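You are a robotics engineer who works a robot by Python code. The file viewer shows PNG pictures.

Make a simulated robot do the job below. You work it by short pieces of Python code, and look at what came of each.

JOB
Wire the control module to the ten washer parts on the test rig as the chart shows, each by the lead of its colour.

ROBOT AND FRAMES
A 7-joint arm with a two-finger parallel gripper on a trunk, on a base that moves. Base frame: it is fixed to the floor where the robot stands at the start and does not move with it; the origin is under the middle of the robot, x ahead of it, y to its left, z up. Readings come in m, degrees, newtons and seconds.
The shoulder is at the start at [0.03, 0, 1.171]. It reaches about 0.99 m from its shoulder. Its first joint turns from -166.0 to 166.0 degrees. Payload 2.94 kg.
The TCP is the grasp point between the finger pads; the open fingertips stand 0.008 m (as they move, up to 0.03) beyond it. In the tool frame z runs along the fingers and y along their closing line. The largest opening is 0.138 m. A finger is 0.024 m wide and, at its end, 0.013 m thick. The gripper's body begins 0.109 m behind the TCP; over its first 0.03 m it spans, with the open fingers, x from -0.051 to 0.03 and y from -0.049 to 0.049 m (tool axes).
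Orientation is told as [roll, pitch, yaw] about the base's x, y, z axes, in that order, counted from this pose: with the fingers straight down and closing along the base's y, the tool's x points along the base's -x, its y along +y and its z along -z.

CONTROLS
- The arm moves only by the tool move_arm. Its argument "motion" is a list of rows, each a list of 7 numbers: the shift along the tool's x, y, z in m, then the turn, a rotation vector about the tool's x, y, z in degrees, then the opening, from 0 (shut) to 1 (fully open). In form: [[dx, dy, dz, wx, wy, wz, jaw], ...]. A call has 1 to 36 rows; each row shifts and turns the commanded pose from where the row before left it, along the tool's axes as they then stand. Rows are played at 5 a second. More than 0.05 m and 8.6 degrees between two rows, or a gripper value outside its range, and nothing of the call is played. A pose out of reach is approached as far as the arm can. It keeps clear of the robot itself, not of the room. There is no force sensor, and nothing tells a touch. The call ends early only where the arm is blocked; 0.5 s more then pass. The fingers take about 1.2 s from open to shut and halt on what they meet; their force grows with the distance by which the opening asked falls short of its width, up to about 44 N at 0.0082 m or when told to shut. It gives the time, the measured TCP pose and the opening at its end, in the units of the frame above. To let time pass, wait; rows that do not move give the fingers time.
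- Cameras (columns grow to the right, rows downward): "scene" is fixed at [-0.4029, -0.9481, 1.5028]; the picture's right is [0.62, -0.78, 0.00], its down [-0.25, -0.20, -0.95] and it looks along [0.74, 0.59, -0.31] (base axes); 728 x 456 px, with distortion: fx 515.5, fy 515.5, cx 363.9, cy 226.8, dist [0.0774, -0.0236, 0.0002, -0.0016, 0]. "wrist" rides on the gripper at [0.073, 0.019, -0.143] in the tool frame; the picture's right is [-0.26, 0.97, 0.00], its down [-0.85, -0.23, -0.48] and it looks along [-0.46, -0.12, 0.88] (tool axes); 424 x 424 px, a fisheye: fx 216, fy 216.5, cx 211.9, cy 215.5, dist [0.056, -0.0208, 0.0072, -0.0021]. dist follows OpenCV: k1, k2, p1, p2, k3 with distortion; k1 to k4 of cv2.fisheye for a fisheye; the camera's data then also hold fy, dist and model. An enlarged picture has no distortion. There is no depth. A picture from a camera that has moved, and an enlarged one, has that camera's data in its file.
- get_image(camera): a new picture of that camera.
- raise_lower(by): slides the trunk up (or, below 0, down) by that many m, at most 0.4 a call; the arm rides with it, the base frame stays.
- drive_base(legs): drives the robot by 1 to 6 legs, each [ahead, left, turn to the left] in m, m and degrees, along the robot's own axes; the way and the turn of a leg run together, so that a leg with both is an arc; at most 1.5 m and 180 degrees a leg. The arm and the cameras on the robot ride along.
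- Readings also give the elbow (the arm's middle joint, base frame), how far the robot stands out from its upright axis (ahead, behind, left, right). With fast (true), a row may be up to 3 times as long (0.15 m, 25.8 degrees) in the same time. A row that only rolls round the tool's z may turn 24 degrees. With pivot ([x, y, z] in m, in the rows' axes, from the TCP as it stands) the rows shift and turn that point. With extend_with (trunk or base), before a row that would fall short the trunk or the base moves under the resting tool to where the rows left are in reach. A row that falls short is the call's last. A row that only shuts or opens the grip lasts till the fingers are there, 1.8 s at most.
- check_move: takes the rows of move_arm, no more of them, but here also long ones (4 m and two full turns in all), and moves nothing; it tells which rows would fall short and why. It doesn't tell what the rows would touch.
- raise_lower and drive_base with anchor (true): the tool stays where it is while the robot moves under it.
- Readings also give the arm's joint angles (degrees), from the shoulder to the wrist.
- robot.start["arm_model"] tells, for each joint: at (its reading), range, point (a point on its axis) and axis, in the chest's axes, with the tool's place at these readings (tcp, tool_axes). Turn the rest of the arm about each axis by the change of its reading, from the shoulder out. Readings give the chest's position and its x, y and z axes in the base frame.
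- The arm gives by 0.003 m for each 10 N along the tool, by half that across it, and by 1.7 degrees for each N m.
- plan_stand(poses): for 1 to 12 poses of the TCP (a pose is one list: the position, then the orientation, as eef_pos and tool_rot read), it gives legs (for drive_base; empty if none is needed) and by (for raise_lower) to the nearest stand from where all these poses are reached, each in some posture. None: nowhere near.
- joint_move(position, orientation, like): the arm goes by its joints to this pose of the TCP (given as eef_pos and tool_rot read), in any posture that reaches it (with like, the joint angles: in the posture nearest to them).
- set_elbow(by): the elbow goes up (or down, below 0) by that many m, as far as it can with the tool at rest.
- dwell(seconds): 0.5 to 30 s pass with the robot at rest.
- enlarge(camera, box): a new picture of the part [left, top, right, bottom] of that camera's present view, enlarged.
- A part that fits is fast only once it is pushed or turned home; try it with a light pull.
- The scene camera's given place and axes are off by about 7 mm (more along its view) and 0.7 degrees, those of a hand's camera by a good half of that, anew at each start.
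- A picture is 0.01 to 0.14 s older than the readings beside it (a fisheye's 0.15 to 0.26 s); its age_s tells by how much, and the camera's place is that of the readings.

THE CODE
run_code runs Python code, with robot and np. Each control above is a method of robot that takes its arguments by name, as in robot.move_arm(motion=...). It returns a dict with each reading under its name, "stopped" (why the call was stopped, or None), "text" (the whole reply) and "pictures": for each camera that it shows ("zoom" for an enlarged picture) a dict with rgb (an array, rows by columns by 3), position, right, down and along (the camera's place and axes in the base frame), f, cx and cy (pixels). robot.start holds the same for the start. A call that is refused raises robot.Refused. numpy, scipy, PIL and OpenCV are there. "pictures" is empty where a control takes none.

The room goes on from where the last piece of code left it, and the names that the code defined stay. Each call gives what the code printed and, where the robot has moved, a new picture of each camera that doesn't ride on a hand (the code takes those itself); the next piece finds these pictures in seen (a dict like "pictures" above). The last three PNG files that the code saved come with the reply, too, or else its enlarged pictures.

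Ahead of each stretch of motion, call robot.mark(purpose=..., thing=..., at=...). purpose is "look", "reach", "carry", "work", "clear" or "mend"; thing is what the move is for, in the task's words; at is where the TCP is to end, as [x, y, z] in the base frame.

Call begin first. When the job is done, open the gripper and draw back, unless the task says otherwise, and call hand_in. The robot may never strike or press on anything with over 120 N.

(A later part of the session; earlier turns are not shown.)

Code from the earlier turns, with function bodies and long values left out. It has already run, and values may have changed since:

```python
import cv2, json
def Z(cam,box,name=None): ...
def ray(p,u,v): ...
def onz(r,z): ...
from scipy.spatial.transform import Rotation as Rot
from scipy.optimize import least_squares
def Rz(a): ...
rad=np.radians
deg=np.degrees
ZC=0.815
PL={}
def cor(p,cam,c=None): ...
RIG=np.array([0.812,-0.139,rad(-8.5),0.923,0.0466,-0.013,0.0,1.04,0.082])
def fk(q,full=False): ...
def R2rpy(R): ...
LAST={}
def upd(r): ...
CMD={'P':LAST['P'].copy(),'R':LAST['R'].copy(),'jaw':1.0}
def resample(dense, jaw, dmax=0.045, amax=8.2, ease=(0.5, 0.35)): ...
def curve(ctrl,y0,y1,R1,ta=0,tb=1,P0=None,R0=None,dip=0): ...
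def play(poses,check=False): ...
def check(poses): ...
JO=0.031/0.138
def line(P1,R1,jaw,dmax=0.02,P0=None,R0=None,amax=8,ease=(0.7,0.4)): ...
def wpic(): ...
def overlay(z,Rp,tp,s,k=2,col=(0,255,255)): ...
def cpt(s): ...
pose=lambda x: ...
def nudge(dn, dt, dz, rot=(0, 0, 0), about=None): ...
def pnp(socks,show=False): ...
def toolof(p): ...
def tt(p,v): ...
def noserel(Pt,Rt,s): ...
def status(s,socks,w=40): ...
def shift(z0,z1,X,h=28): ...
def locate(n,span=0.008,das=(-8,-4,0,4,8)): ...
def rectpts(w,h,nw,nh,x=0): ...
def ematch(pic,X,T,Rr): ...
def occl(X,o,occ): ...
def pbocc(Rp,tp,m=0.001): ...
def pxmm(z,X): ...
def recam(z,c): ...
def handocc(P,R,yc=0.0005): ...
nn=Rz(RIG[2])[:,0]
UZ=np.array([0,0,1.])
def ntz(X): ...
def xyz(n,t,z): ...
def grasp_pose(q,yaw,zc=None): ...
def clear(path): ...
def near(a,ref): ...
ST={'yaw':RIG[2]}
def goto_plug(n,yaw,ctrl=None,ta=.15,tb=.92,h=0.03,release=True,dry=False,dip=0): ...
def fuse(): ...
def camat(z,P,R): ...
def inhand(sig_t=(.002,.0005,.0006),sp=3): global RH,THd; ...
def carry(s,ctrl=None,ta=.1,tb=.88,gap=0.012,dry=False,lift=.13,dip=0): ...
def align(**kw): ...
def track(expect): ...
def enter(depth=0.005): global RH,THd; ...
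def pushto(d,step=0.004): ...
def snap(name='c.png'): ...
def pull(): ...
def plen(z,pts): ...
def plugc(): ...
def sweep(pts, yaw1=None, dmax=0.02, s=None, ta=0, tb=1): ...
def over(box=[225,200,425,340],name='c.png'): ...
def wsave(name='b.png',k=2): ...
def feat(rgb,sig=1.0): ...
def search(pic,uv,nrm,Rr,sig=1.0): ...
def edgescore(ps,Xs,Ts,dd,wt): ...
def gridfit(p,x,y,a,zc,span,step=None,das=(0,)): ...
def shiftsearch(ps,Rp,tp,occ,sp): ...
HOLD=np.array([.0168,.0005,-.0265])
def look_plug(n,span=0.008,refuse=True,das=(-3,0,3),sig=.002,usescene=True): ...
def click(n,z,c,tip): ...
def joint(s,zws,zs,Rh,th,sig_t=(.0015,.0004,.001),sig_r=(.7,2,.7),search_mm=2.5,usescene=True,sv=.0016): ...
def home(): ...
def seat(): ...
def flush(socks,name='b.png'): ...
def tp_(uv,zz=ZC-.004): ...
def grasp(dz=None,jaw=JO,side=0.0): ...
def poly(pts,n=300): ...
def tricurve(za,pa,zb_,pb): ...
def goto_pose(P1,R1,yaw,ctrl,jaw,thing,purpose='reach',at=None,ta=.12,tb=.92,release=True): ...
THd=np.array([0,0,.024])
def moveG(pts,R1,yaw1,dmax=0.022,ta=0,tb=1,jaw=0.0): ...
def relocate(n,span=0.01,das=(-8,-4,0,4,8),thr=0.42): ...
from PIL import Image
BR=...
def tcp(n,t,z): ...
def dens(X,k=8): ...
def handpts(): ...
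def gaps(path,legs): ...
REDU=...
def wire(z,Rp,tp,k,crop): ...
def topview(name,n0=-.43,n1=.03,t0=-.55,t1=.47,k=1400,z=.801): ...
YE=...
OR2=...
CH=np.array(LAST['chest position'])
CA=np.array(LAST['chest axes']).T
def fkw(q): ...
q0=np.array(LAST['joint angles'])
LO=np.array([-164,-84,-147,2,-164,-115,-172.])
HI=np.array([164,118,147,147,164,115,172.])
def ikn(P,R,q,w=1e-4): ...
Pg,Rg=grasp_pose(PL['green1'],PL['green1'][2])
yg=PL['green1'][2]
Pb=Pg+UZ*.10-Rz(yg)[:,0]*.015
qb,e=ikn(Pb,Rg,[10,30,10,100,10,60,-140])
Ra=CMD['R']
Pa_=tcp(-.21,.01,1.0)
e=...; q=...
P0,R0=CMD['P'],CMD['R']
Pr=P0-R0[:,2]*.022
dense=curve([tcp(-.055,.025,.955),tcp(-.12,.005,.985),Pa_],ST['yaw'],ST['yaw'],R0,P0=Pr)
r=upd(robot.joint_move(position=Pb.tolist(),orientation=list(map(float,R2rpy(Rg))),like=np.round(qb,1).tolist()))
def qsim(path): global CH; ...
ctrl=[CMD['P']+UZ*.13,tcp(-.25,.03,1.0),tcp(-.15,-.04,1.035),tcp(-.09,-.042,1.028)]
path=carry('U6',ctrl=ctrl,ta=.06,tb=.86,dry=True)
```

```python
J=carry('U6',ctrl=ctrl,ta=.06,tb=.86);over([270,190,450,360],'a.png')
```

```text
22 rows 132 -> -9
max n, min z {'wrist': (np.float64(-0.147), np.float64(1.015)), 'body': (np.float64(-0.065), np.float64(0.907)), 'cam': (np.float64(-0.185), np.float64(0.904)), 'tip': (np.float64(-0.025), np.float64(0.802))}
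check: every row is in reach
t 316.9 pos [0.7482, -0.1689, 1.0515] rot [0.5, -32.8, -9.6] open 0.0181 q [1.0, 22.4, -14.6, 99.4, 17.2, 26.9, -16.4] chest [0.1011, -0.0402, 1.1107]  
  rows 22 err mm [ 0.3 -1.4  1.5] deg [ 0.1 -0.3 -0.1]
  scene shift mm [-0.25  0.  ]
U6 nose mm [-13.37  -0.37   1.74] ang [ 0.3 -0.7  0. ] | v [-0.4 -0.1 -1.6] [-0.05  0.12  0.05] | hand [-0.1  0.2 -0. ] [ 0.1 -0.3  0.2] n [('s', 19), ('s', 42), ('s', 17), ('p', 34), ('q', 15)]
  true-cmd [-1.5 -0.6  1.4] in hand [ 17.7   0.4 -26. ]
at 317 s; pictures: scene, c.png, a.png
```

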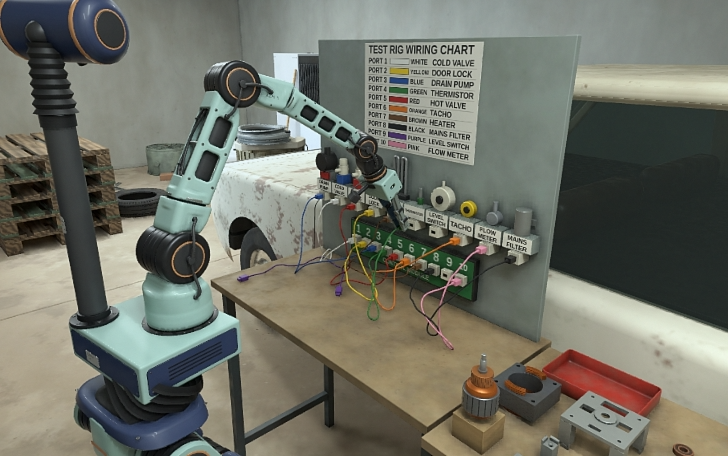

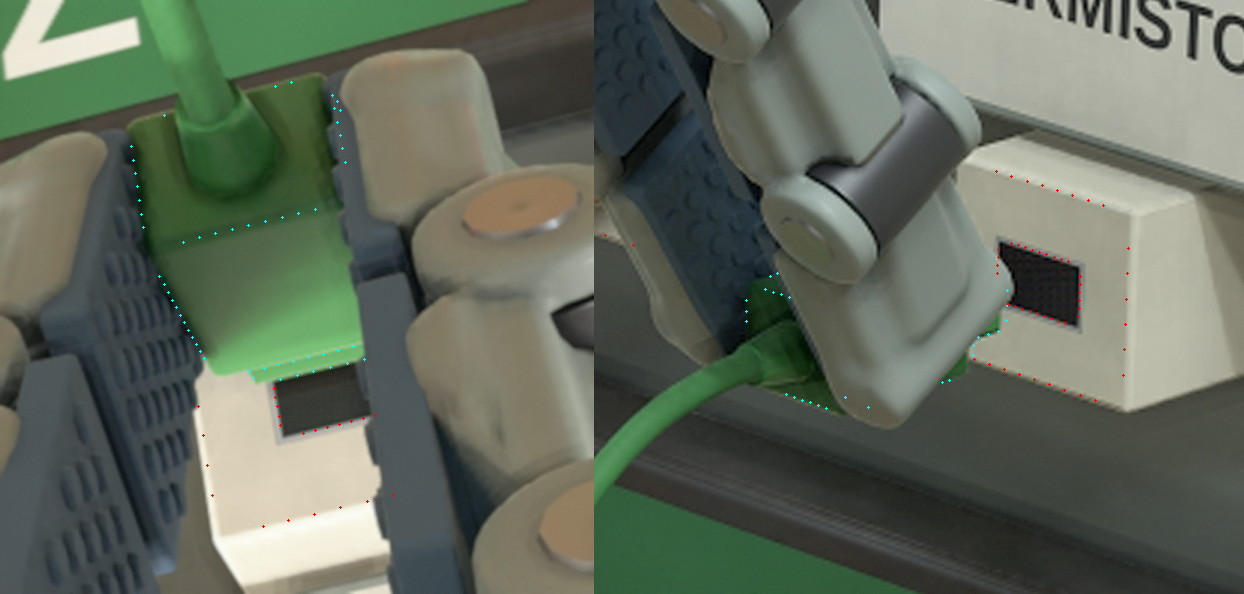

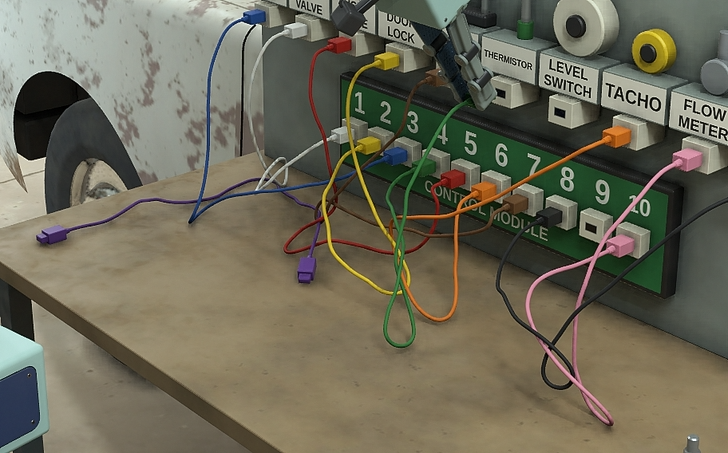

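```python
print(seat());W=wpic()
zS=Z('scene',[280,240,380,310]);Image.fromarray(cv2.resize(zS['rgb'],None,fx=2,fy=2,interpolation=cv2.INTER_CUBIC)).save('c.png')
zW=cor(Z('wrist',[220,0,400,150]),'wrist');Image.fromarray((255*(cv2.resize(zW['rgb'],None,fx=2.6,fy=2.6,interpolation=cv2.INTER_CUBIC)/255.)**.8).astype(np.uint8)).save('a.png')
```

```text
t 318.8 pos [0.764, -0.171, 1.0488] rot [0.1, -32.1, -9.5] open 0.0181 q [-0.8, 25.5, -17.1, 95.3, 18.9, 29.1, -17.1] chest [0.1021, -0.0397, 1.1121]  
  rows 5 err mm [-2.3 -0.9  0.3] deg [ 0.1  0.1 -0.2]
  depth 2.9 mm, height 0.3 mm (match 0.99), commanded 5.0
t 319.7 pos [0.7718, -0.1705, 1.0505] rot [0.1, -31.9, -9.3] open 0.0181 q [-0.6, 26.9, -17.1, 93.0, 18.8, 30.5, -16.8] chest [0.1008, -0.0398, 1.112]  
  rows 3 err mm [-4.3  1.2  2. ] deg [0.1 0.3 0. ]
  depth 9.7 mm, height 0.8 mm (match 0.99), commanded 15.0
t 320.4 pos [0.7706, -0.1714, 1.049] rot [-0.1, -32.8, -9.5] open 0.0181 q [-0.8, 25.9, -17.0, 94.8, 18.8, 28.4, -16.9] chest [0.102, -0.0401, 1.1127]  
  rows 2 err mm [ 3.3 -1.2  0.5] deg [-0.2 -0.6 -0.3]
  depth 9.5 mm, height 0.3 mm (match 0.99), commanded 6.0
  holds
True
at 320 s; pictures: scene, b.png, c.png, a.png
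```

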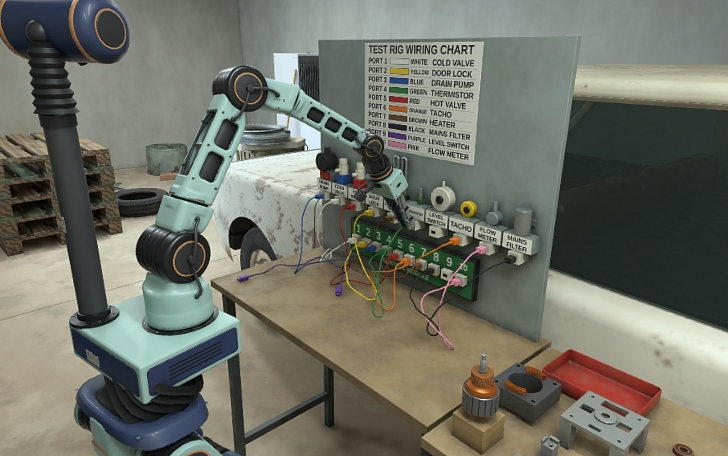

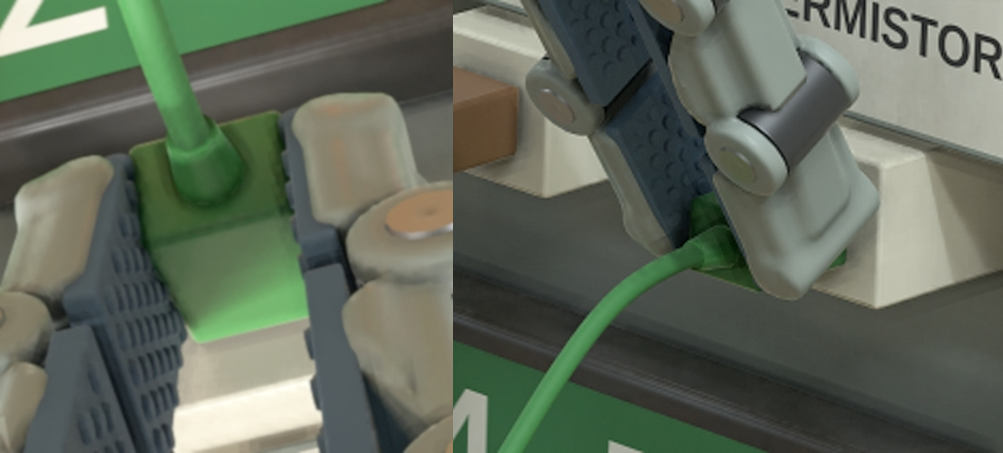

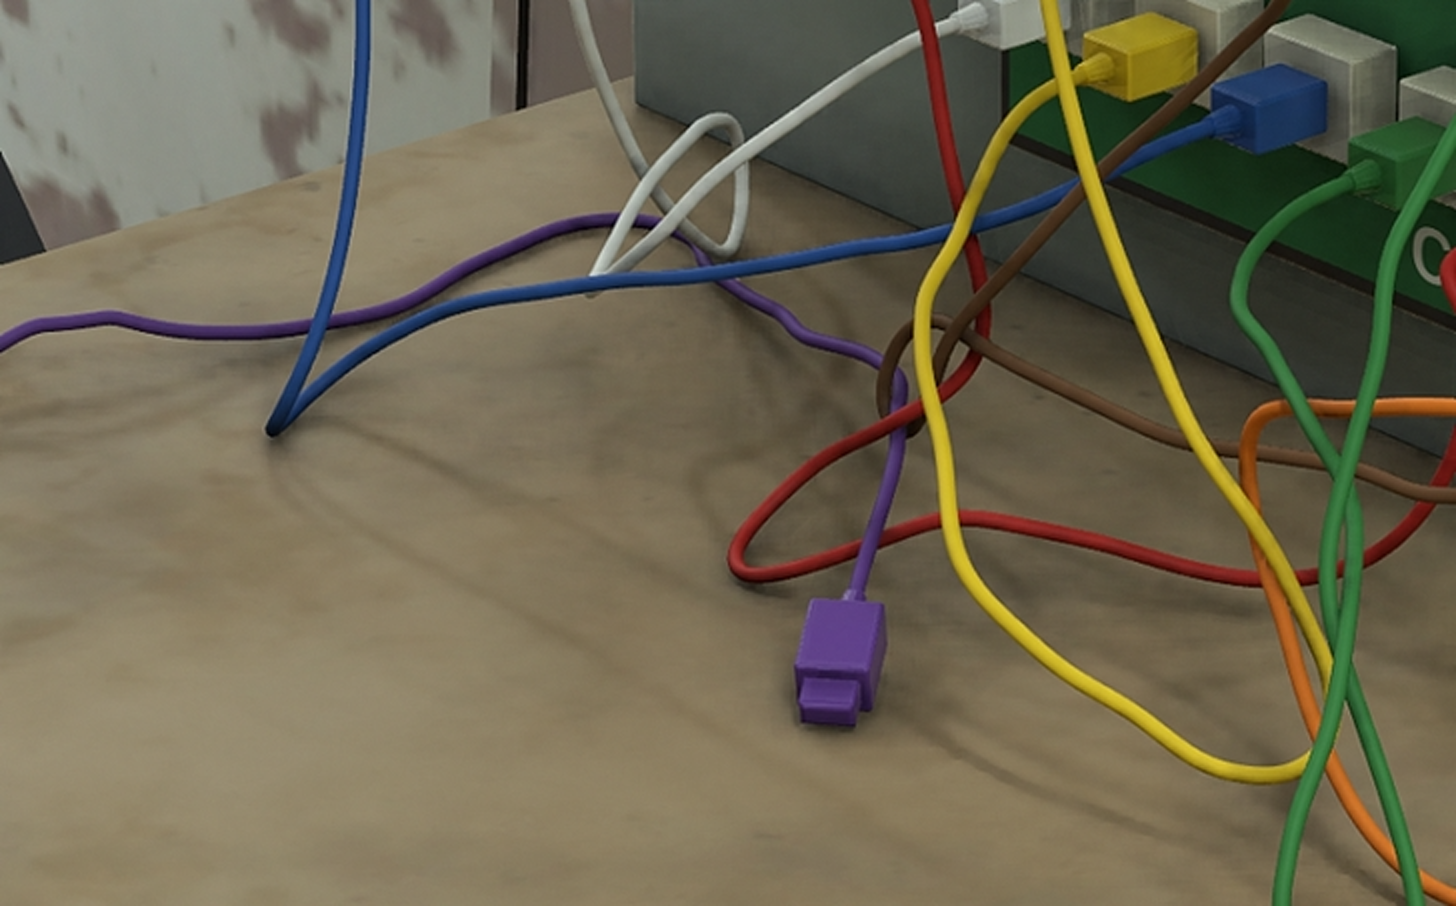

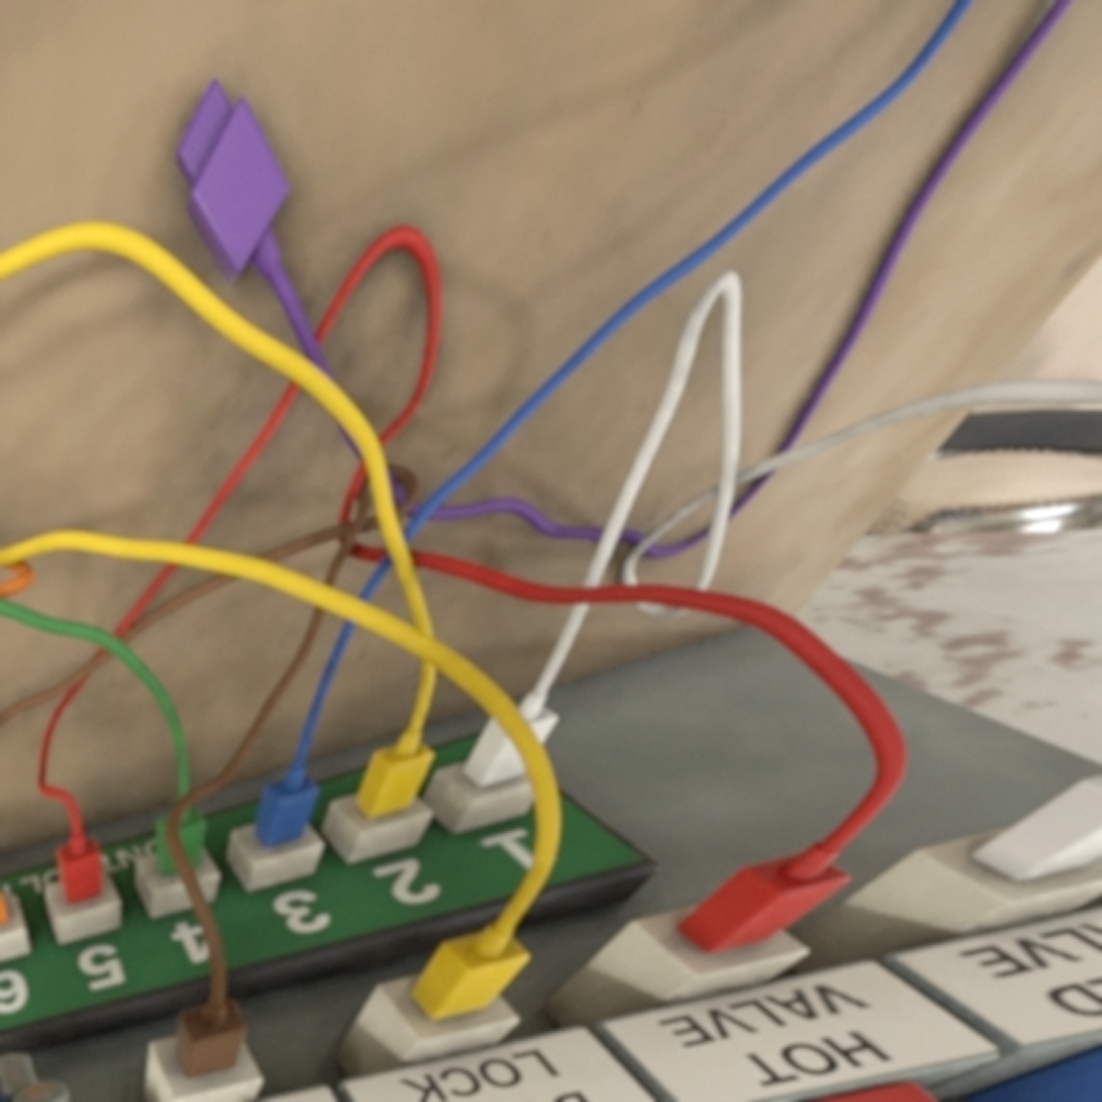

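```python
zSc=cor(zS,'scene')
print('purple');PU=tricurve(zSc,np.array([(855,595),(875,530),(897,450),(895,375),(840,348),(790,325),(720,282),(660,222),(560,228),(420,297)])/2,zW,np.array([(265,250),(300,330),(350,440),(400,495),(440,515),(510,507),(560,533),(660,548),(750,500),(830,380),(900,230),(1060,10)])/2.6)
print('blue');BL2=tricurve(zSc,np.array([(1190,132),(1050,200),(900,243),(700,275),(520,293),(400,333),(310,400)])/2,zW,np.array([(298,770),(335,640),(385,565),(420,515),(520,420),(640,300),(780,185),(900,85),(965,5)])/2.6)
relocate('purple1');print(np.round(ntz(np.r_[PL['purple1'][:2],ZC]),3),deg(PL['purple1'][2]))
Pg,_=grasp_pose(PL['purple1'],PL['purple1'][2])
BLU=[xyz(*q) for q in[(-.046,.378,1.024),(-.08,.375,1.01),(-.11,.365,.97),(-.15,.335,.91),(-.21,.30,.82)]]
ctrl=[tcp(-.09,-.02,1.09),tcp(-.24,.15,1.08),tcp(-.38,.38,1.02),Pg+UZ*.10-nn*.04]
path=goto_plug('purple1',near(PL['purple1'][2],rad(160)),ctrl=ctrl,ta=.1,dry=True);qsim(path);gaps(path[::2],{'yellow':YE,'brown':BR,'red':REDU,'blue':BLU})
```

```text
purple
[428. 298.] [0.8085 0.1091 0.7402] [-0.046  0.24   0.74 ] 0.0
[438. 265.] [0.7932 0.0888 0.7704] [-0.057  0.218  0.77 ] 0.1
[448. 225.] [0.7759 0.0662 0.8053] [-0.071  0.193  0.805] 0.0
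[448. 188.] [0.7777 0.0684 0.8247] [-0.069  0.195  0.825] 0.1
[420. 174.] [0.7932 0.1005 0.8182] [-0.059  0.23   0.818] 0.3
[395. 162.] [0.82   0.141  0.8047] [-0.039  0.274  0.805] 0.2
[360. 141.] [0.8541 0.1974 0.7911] [-0.015  0.335  0.791] 0.2
[330. 111.] [0.8533 0.2181 0.8035] [-0.019  0.355  0.803] 0.1
[280. 114.] [0.8311 0.235  0.8044] [-0.044  0.368  0.804] 0.1
[210. 148.] [0.7721 0.2303 0.8044] [-0.101  0.354  0.804] 0.0
blue
[595.  66.] [ 0.7972 -0.0102  0.9041] [-0.037  0.121  0.904] 0.0
[525. 100.] [0.7638 0.0066 0.8924] [-0.073  0.132  0.892] 0.2
[450. 122.] [0.7488 0.0413 0.8768] [-0.094  0.164  0.877] 0.1
[350. 138.] [0.7375 0.0971 0.8572] [-0.114  0.217  0.857] 0.1
[260. 146.] [0.7333 0.1554 0.8382] [-0.127  0.274  0.838] 0.0
[200. 166.] [0.7291 0.1939 0.8175] [-0.138  0.311  0.818] 0.8
[155. 200.] [0.7401 0.2359 0.7809] [-0.134  0.355  0.781] 4.2
purple1 moved mm [-0.1 -0. ] deg -1.3 score 0.72
[-0.326  0.383  0.806] 169.67004503641806
29 rows
max n, min z {'wrist': (np.float64(-0.097), np.float64(1.033)), 'body': (np.float64(-0.045), np.float64(0.926)), 'cam': (np.float64(-0.122), np.float64(0.923)), 'tip': (np.float64(-0.006), np.float64(0.821))}
check: every row is in reach
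[ -1.  26. -17.  95.  19.  29. -17.]
[ -4.  20. -19.  99.  15.  31. -14.]
[ -0.  11. -12. 108.  24.  33. -37.]
[  2.   7.  -6. 113.  34.  40. -64.]
[  1.   7.  -1. 116.  39.  47. -84.]
[ -3.  12.   4. 113.  39.  52. -99.]
[  -7.   23.   10.  106.   34.   57. -110.]
[ -12.   36.   13.   92.   26.   65. -120.]
[ -17.   50.   15.   74.   15.   76. -131.]
[ -21.   64.   14.   56.    7.   86. -141.]
[ -21.   66.   14.   54.    7.   86. -142.]
[-0.023 -0.041  1.022] {'yellow': 141, 'brown': 60, 'red': 217, 'blue': 385}
[-0.035 -0.041  1.041] {'yellow': 145, 'brown': 62, 'red': 222, 'blue': 389}
[-0.076 -0.012  1.062] {'yellow': 121, 'brown': 54, 'red': 199, 'blue': 361}
[-0.112  0.028  1.067] {'yellow': 100, 'brown': 55, 'red': 172, 'blue': 327}
[-0.153  0.077  1.067] {'yellow': 85, 'brown': 88, 'red': 143, 'blue': 285}
[-0.196  0.13   1.061] {'yellow': 108, 'brown': 128, 'red': 131, 'blue': 240}
[-0.238  0.185  1.05 ] {'yellow': 148, 'brown': 168, 'red': 147, 'blue': 205}
[-0.276  0.237  1.033] {'yellow': 191, 'brown': 204, 'red': 177, 'blue': 189}
[-0.309  0.284  1.012] {'yellow': 209, 'brown': 233, 'red': 200, 'blue': 175}
[-0.333  0.323  0.987] {'yellow': 198, 'brown': 219, 'red': 197, 'blue': 170}
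[-0.348  0.352  0.959] {'yellow': 183, 'brown': 208, 'red': 166, 'blue': 170}
[-0.353  0.371  0.929] {'yellow': 181, 'brown': 200, 'red': 142, 'blue': 133}
[-0.349  0.381  0.897] {'yellow': 195, 'brown': 201, 'red': 133, 'blue': 78}
[-0.337  0.382  0.867] {'yellow': 231, 'brown': 217, 'red': 154, 'blue': 43}
[-0.319  0.383  0.837] {'yellow': 231, 'brown': 206, 'red': 152, 'blue': 12}
at 320 s; pictures: scene, b.png
```

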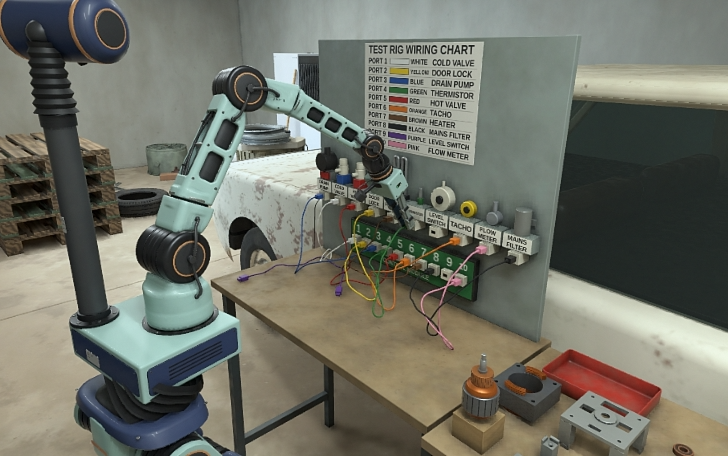

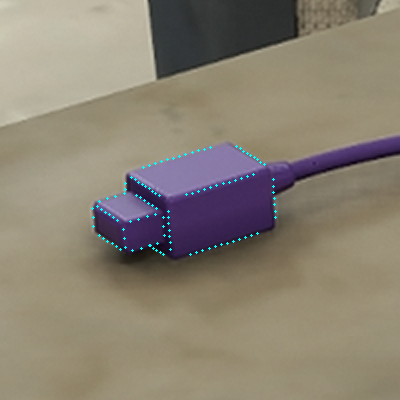

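```python
ctrl=[tcp(-.085,-.01,1.08),tcp(-.19,.18,1.07),tcp(-.38,.38,1.02),Pg+UZ*.10-nn*.04]
goto_plug('purple1',near(PL['purple1'][2],rad(160)),ctrl=ctrl,ta=.08)
look_plug('purple1');flush(['U6'],'b.png')
```

```text
29 rows
max n, min z {'wrist': (np.float64(-0.097), np.float64(1.033)), 'body': (np.float64(-0.045), np.float64(0.926)), 'cam': (np.float64(-0.122), np.float64(0.923)), 'tip': (np.float64(-0.006), np.float64(0.821))}
check: every row is in reach
t 321.7 pos [0.7545, -0.1681, 1.0678] rot [-0.1, -32.3, -9.5] open 0.0308 q [-2.0, 22.9, -18.2, 96.0, 17.2, 30.8, -15.7] chest [0.1011, -0.0399, 1.11]  
  rows 3 err mm [-1.2  0.3  0.7] deg [-0.1 -0.1 -0.3]
t 327.3 pos [0.5796, 0.2906, 0.8628] rot [0.2, -32.1, 169.4] open 0.0308 q [-18.3, 66.8, 20.7, 53.4, 1.6, 86.4, -138.9] chest [0.1011, -0.04, 1.11]  
  rows 26 err mm [ 0.5 -0.9  0.2] deg [-0.1  0.1 -0.2]
fuse: cmd [-0.2  1.2  0.3] read [0.3 0.3 0.5] pic [-0.1 -1.5 -0.7]
purple1 wrist - scene mm [-2.7 -1.4] deg 0.1 score 0.7
  free-height fit: offset mm [-2.1 -1.5 -0.4] yaw 170.0
U6 green n offset mm [-0.1  -0.01 -0.34]
at 327 s; pictures: scene, c.png, b.png
```

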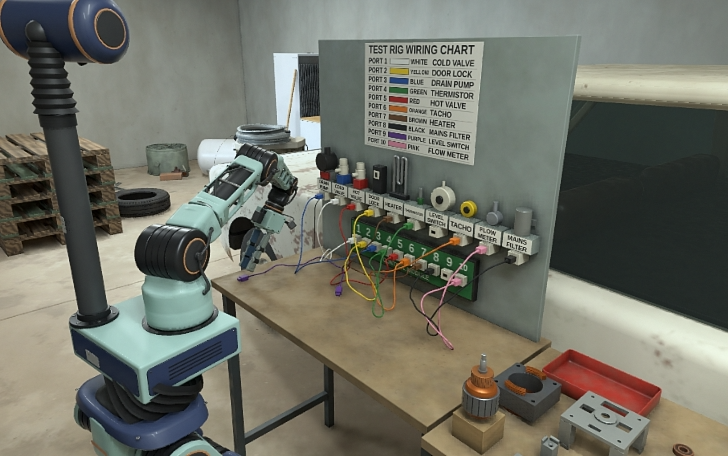

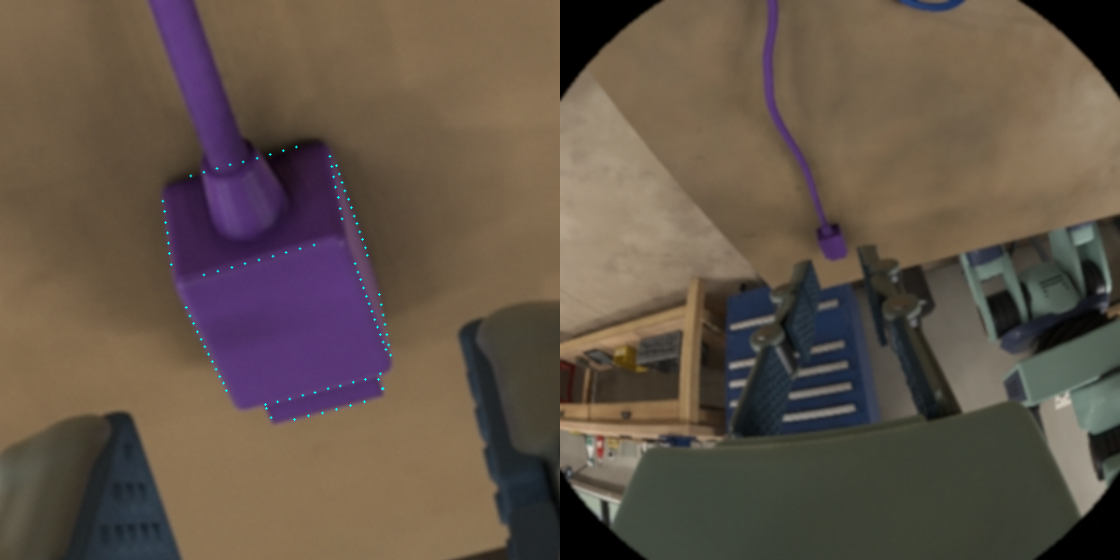

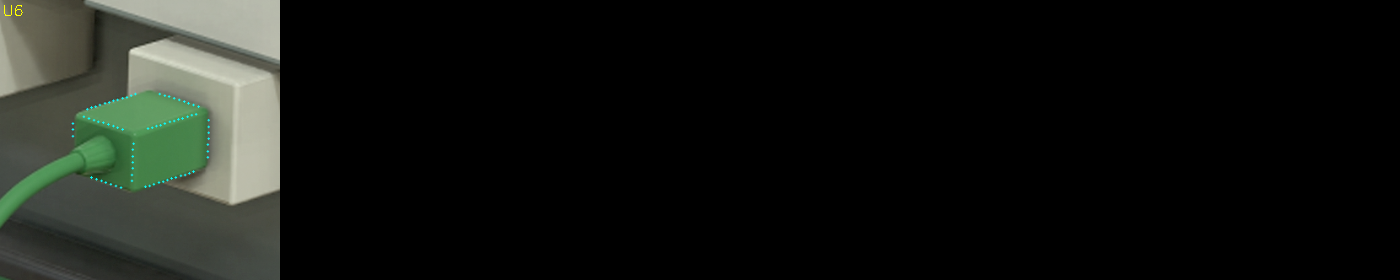

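```python
W=wpic();k=424/560
for nm,(u,v) in {'cab left':(730-560,297),'cab right':(853-560,287),'bench leg':(695-560,280)}.items():
    X=onz(ray(W,u*k,v*k),0.0);print(nm,np.round(X,2))
wsave('a.png',2.5)
```

```text
cab left [-0.51  1.42  0.  ]
cab right [-0.89  0.69  0.  ]
bench leg [-0.22  1.45  0.  ]
at 327 s; pictures: a.png
```

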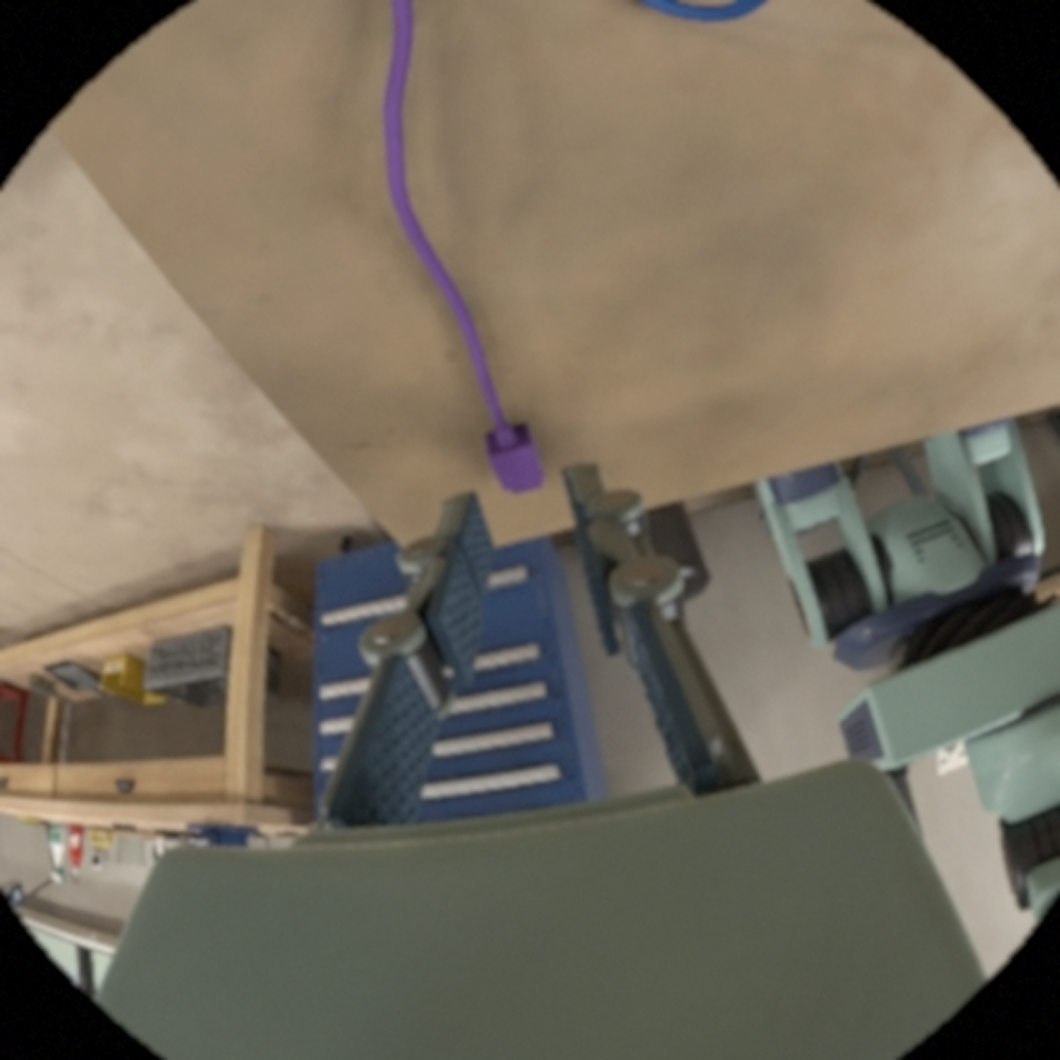

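```python
grasp()
TG=np.array([-.085,.18]);dP=np.array([-.72,.69]);dP/=np.linalg.norm(dP)
def pullpt(d,z=.86): return xyz(*(TG+dP*d),z)
c0=plugc();yP=RIG[2]+np.arctan2(dP[1],dP[0])
robot.mark(purpose="work",thing="purple lead, drawn out of the red and brown leads",at=(pullpt(.72)-Rz(yP)@HOLD).tolist())
sweep([c0+UZ*.04-nn*.02,xyz(-.42,.47,.86),pullpt(.55)],yaw1=yP,dmax=0.02,ta=.1,tb=.9)
def tang(name='c.png',box=[280,240,380,310]):
    z=Z('scene',box);Image.fromarray((255*(cv2.resize(z['rgb'],None,fx=2,fy=2,interpolation=cv2.INTER_CUBIC)/255.)**.85).astype(np.uint8)).save(name);return z
zS=tang();wsave('a.png')
```

```text
grasp dz -0.2
t 328.8 pos [0.5754, 0.2942, 0.8328] rot [-0.1, -31.9, 169.9] open 0.018 q [-18.7, 69.0, 20.7, 54.1, 1.0, 83.3, -139.5] chest [0.1011, -0.0399, 1.11]  
  rows 4 err mm [1.6 0.2 0.4] deg [ 0.1 -0.1 -0.2]
in hand [ 16.7   0.6 -26.6] [-0.   0.5  0.3]
14 rows
max n, min z {'wrist': (np.float64(-0.108), np.float64(1.011)), 'body': (np.float64(-0.179), np.float64(0.904)), 'cam': (np.float64(-0.133), np.float64(0.9)), 'tip': (np.float64(-0.298), np.float64(0.799))}
check: every row is in reach
t 332.0 pos [0.441, 0.4839, 0.8881] rot [-0.3, -31.9, 127.1] open 0.018 q [-32.3, 49.2, 20.7, 85.3, 23.1, 44.5, -97.7] chest [0.1011, -0.0399, 1.1103]  
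  rows 14 err mm [1.1 1.5 1.5] deg [ 0.1 -0.3  0. ]
at 333 s; pictures: scene, b.png, c.png, a.png
```

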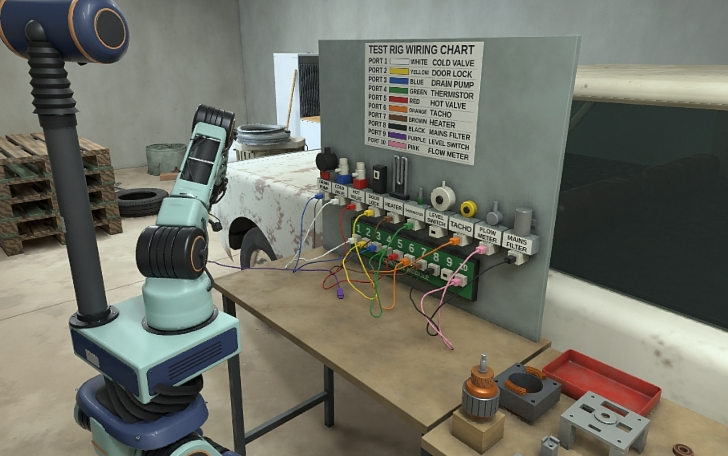

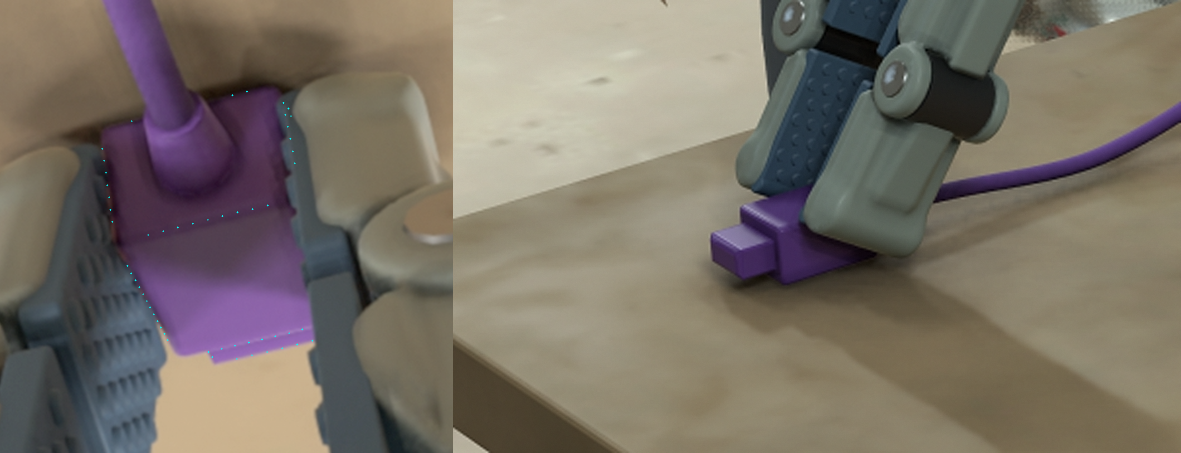

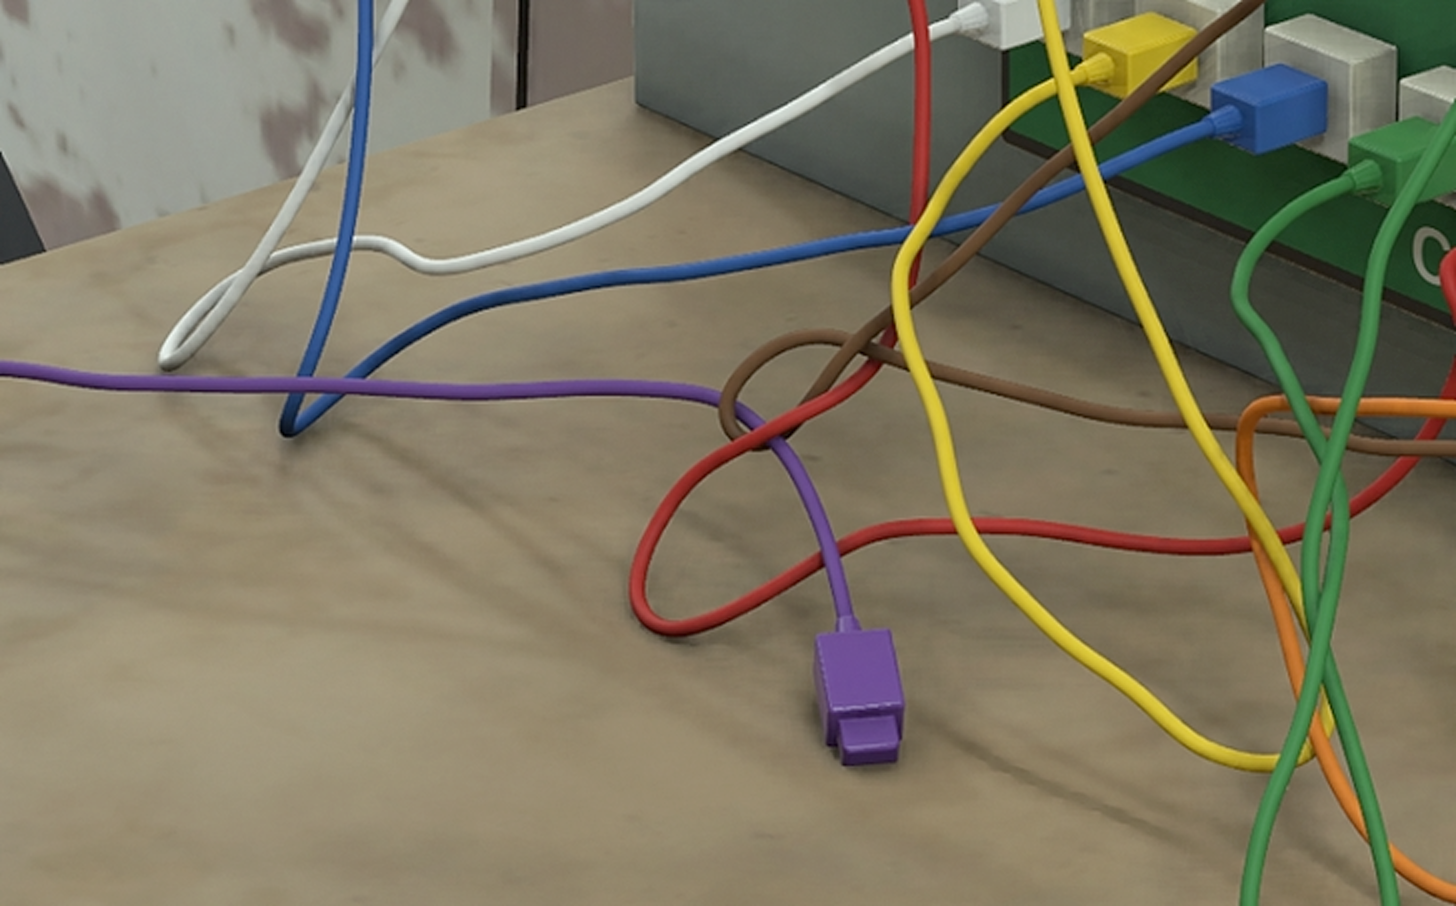

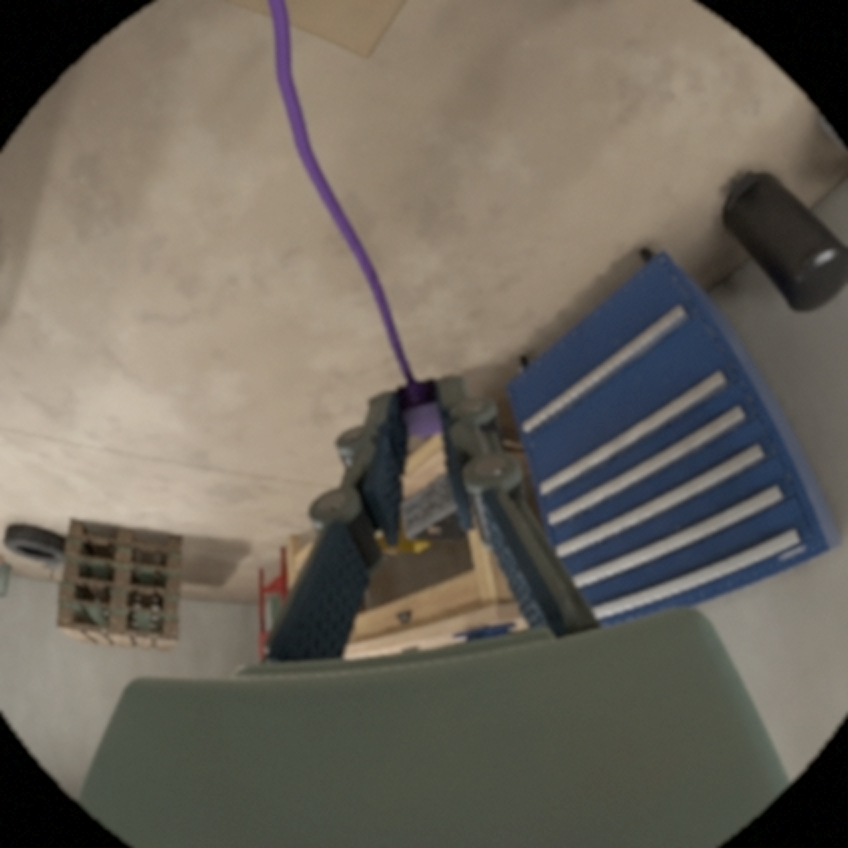

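```python
def pullto(d,z=.86,step=.012):
    play(line(pullpt(d,z)-CMD['R']@THd,CMD['R'],0.0,step,ease=(.7,.7)))
pullto(.61);zS=tang('c.png',[270,225,400,315])
```

```text
t 334.3 pos [0.4042, 0.531, 0.8867] rot [-0.2, -31.8, 127.0] open 0.018 q [-38.7, 50.8, 20.4, 82.0, 22.3, 42.9, -91.8] chest [0.1011, -0.0398, 1.1103]  
  rows 6 err mm [0.4 0.6 0.1] deg [-0.1 -0.3 -0. ]
at 334 s; pictures: scene, c.png
```

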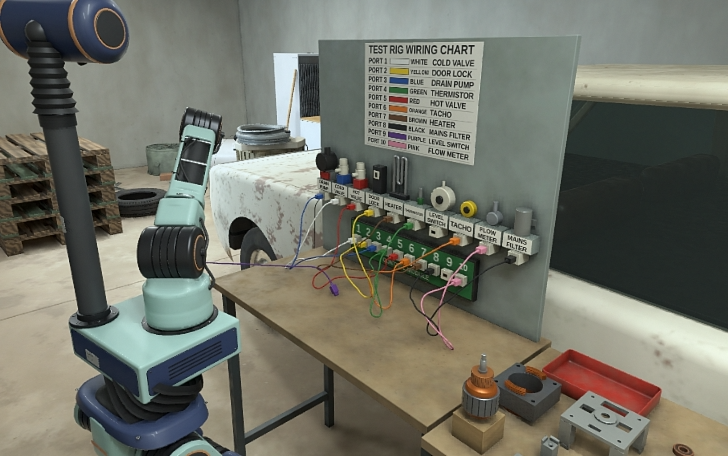

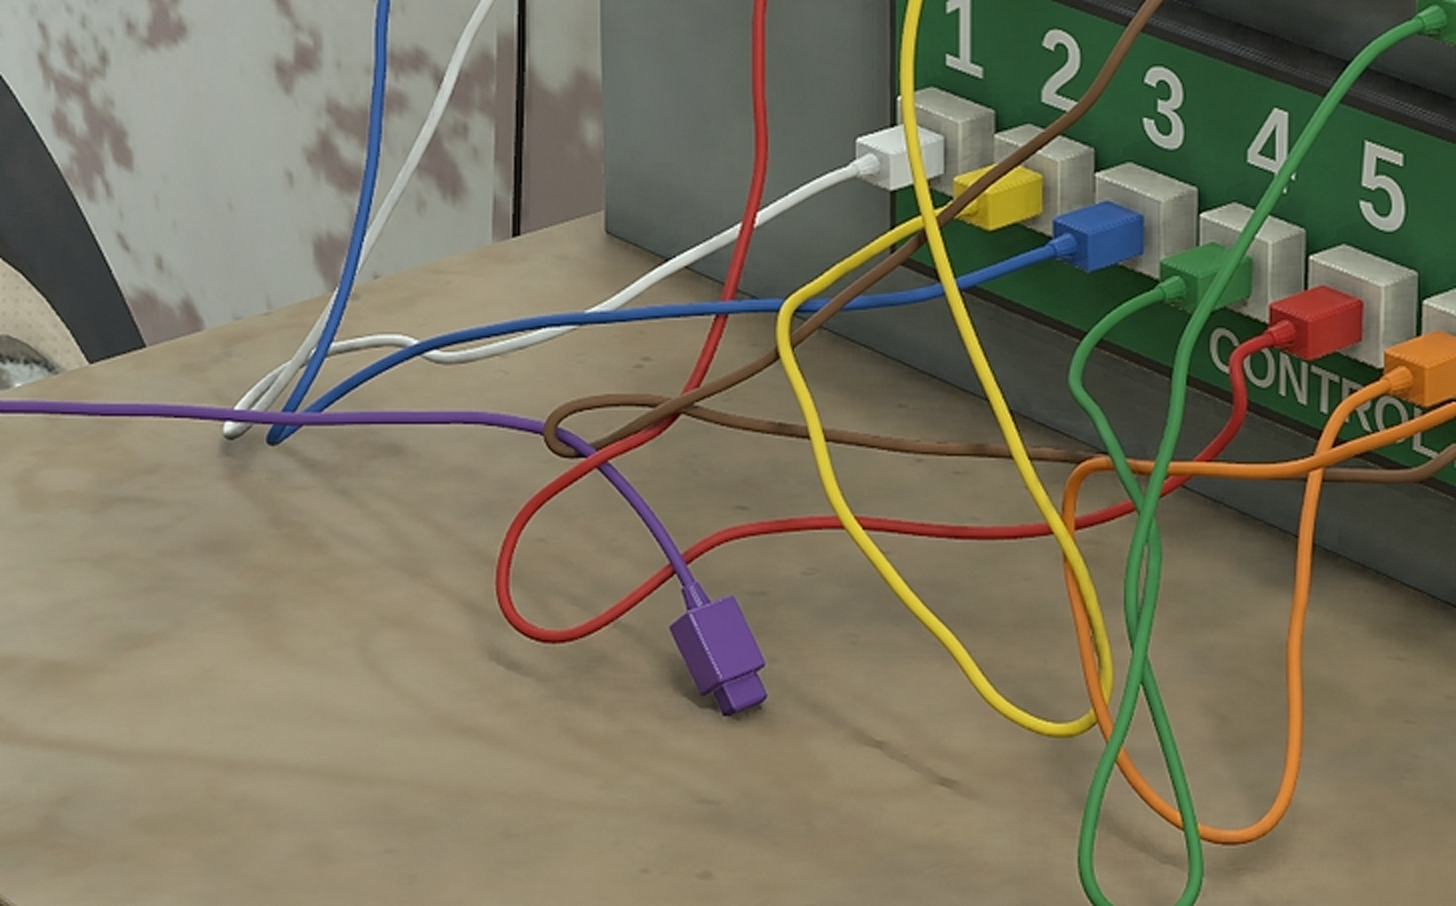

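```python
pullto(.66,step=.01);zS=tang('c.png',[270,215,420,315])
```

```text
t 336.6 pos [0.3749, 0.5707, 0.8878] rot [-0.2, -31.8, 127.1] open 0.018 q [-44.3, 52.7, 19.9, 77.8, 21.4, 42.5, -86.6] chest [0.1012, -0.04, 1.1103]  
  rows 6 err mm [1.1 0.4 1.2] deg [-0.1 -0.3  0.1]
at 337 s; pictures: scene, c.png
```

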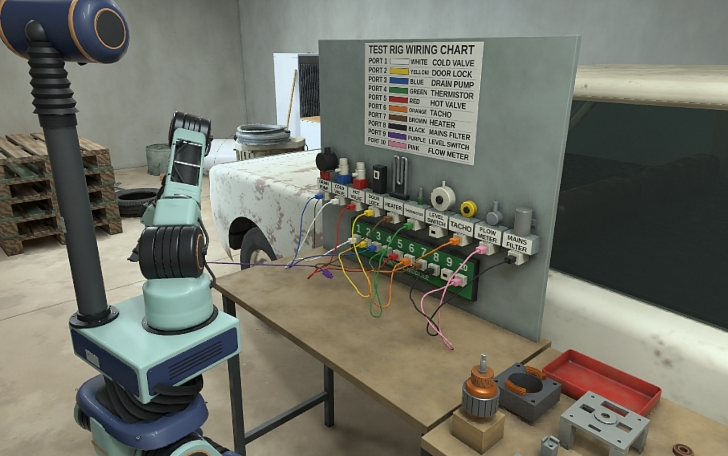

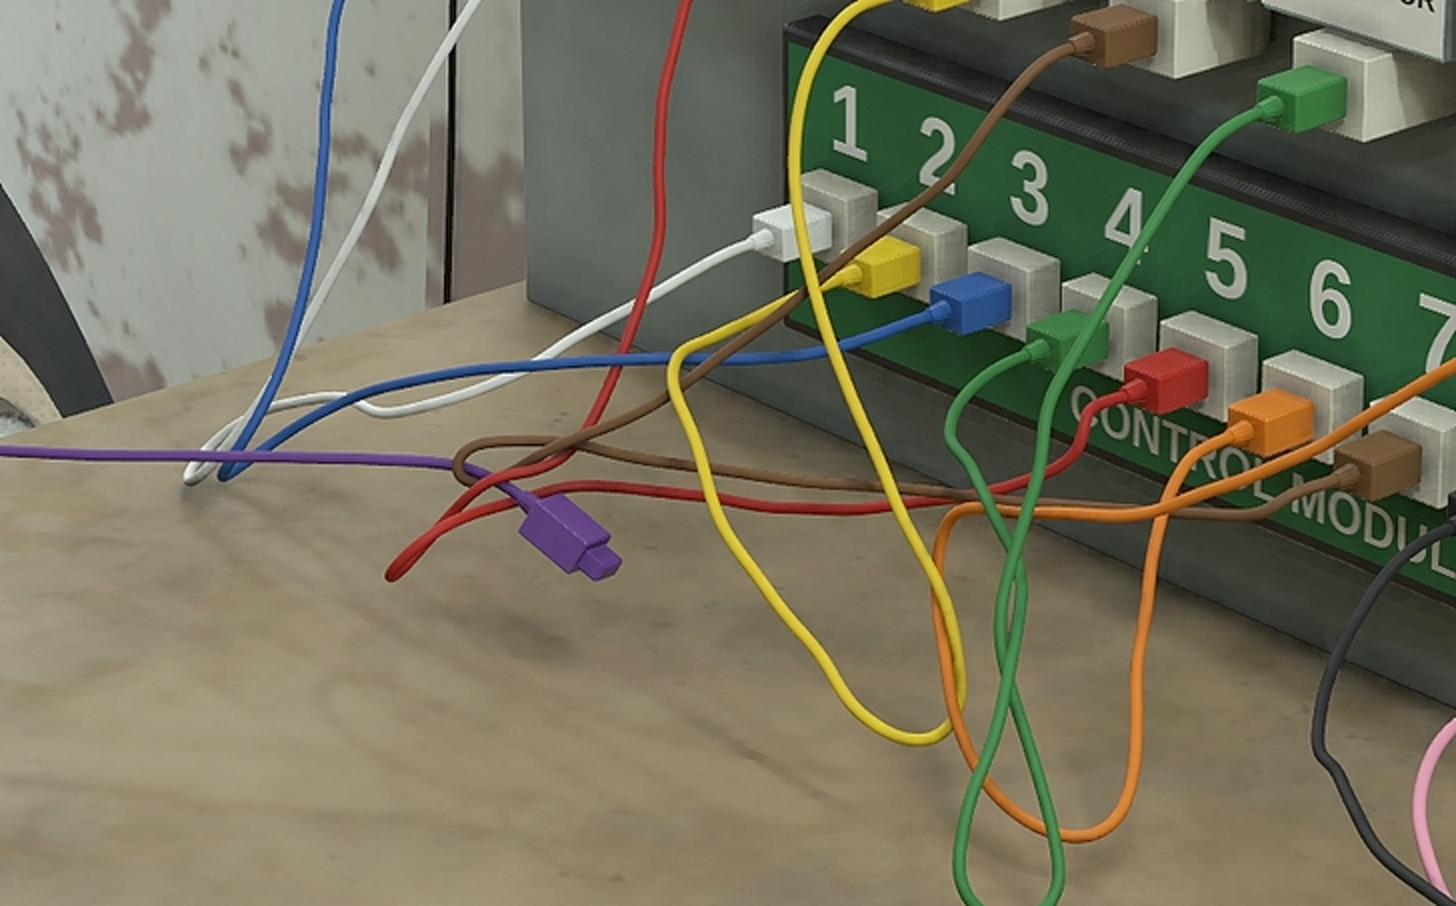

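```python
pullto(.685,step=.008);zS=tang('c.png',[270,215,420,315]);z2=Z('scene',[300,250,345,285]);Image.fromarray(z2['rgb']).save('b.png')
```

```text
t 338.3 pos [0.3588, 0.5901, 0.8871] rot [-0.1, -31.7, 127.0] open 0.018 q [-47.2, 53.9, 19.4, 75.2, 20.9, 42.6, -83.9] chest [0.1012, -0.0402, 1.1103]  
  rows 4 err mm [ 0.  -0.2  0.5] deg [-0.2 -0.2  0. ]
at 338 s; pictures: scene, c.png, b.png
```

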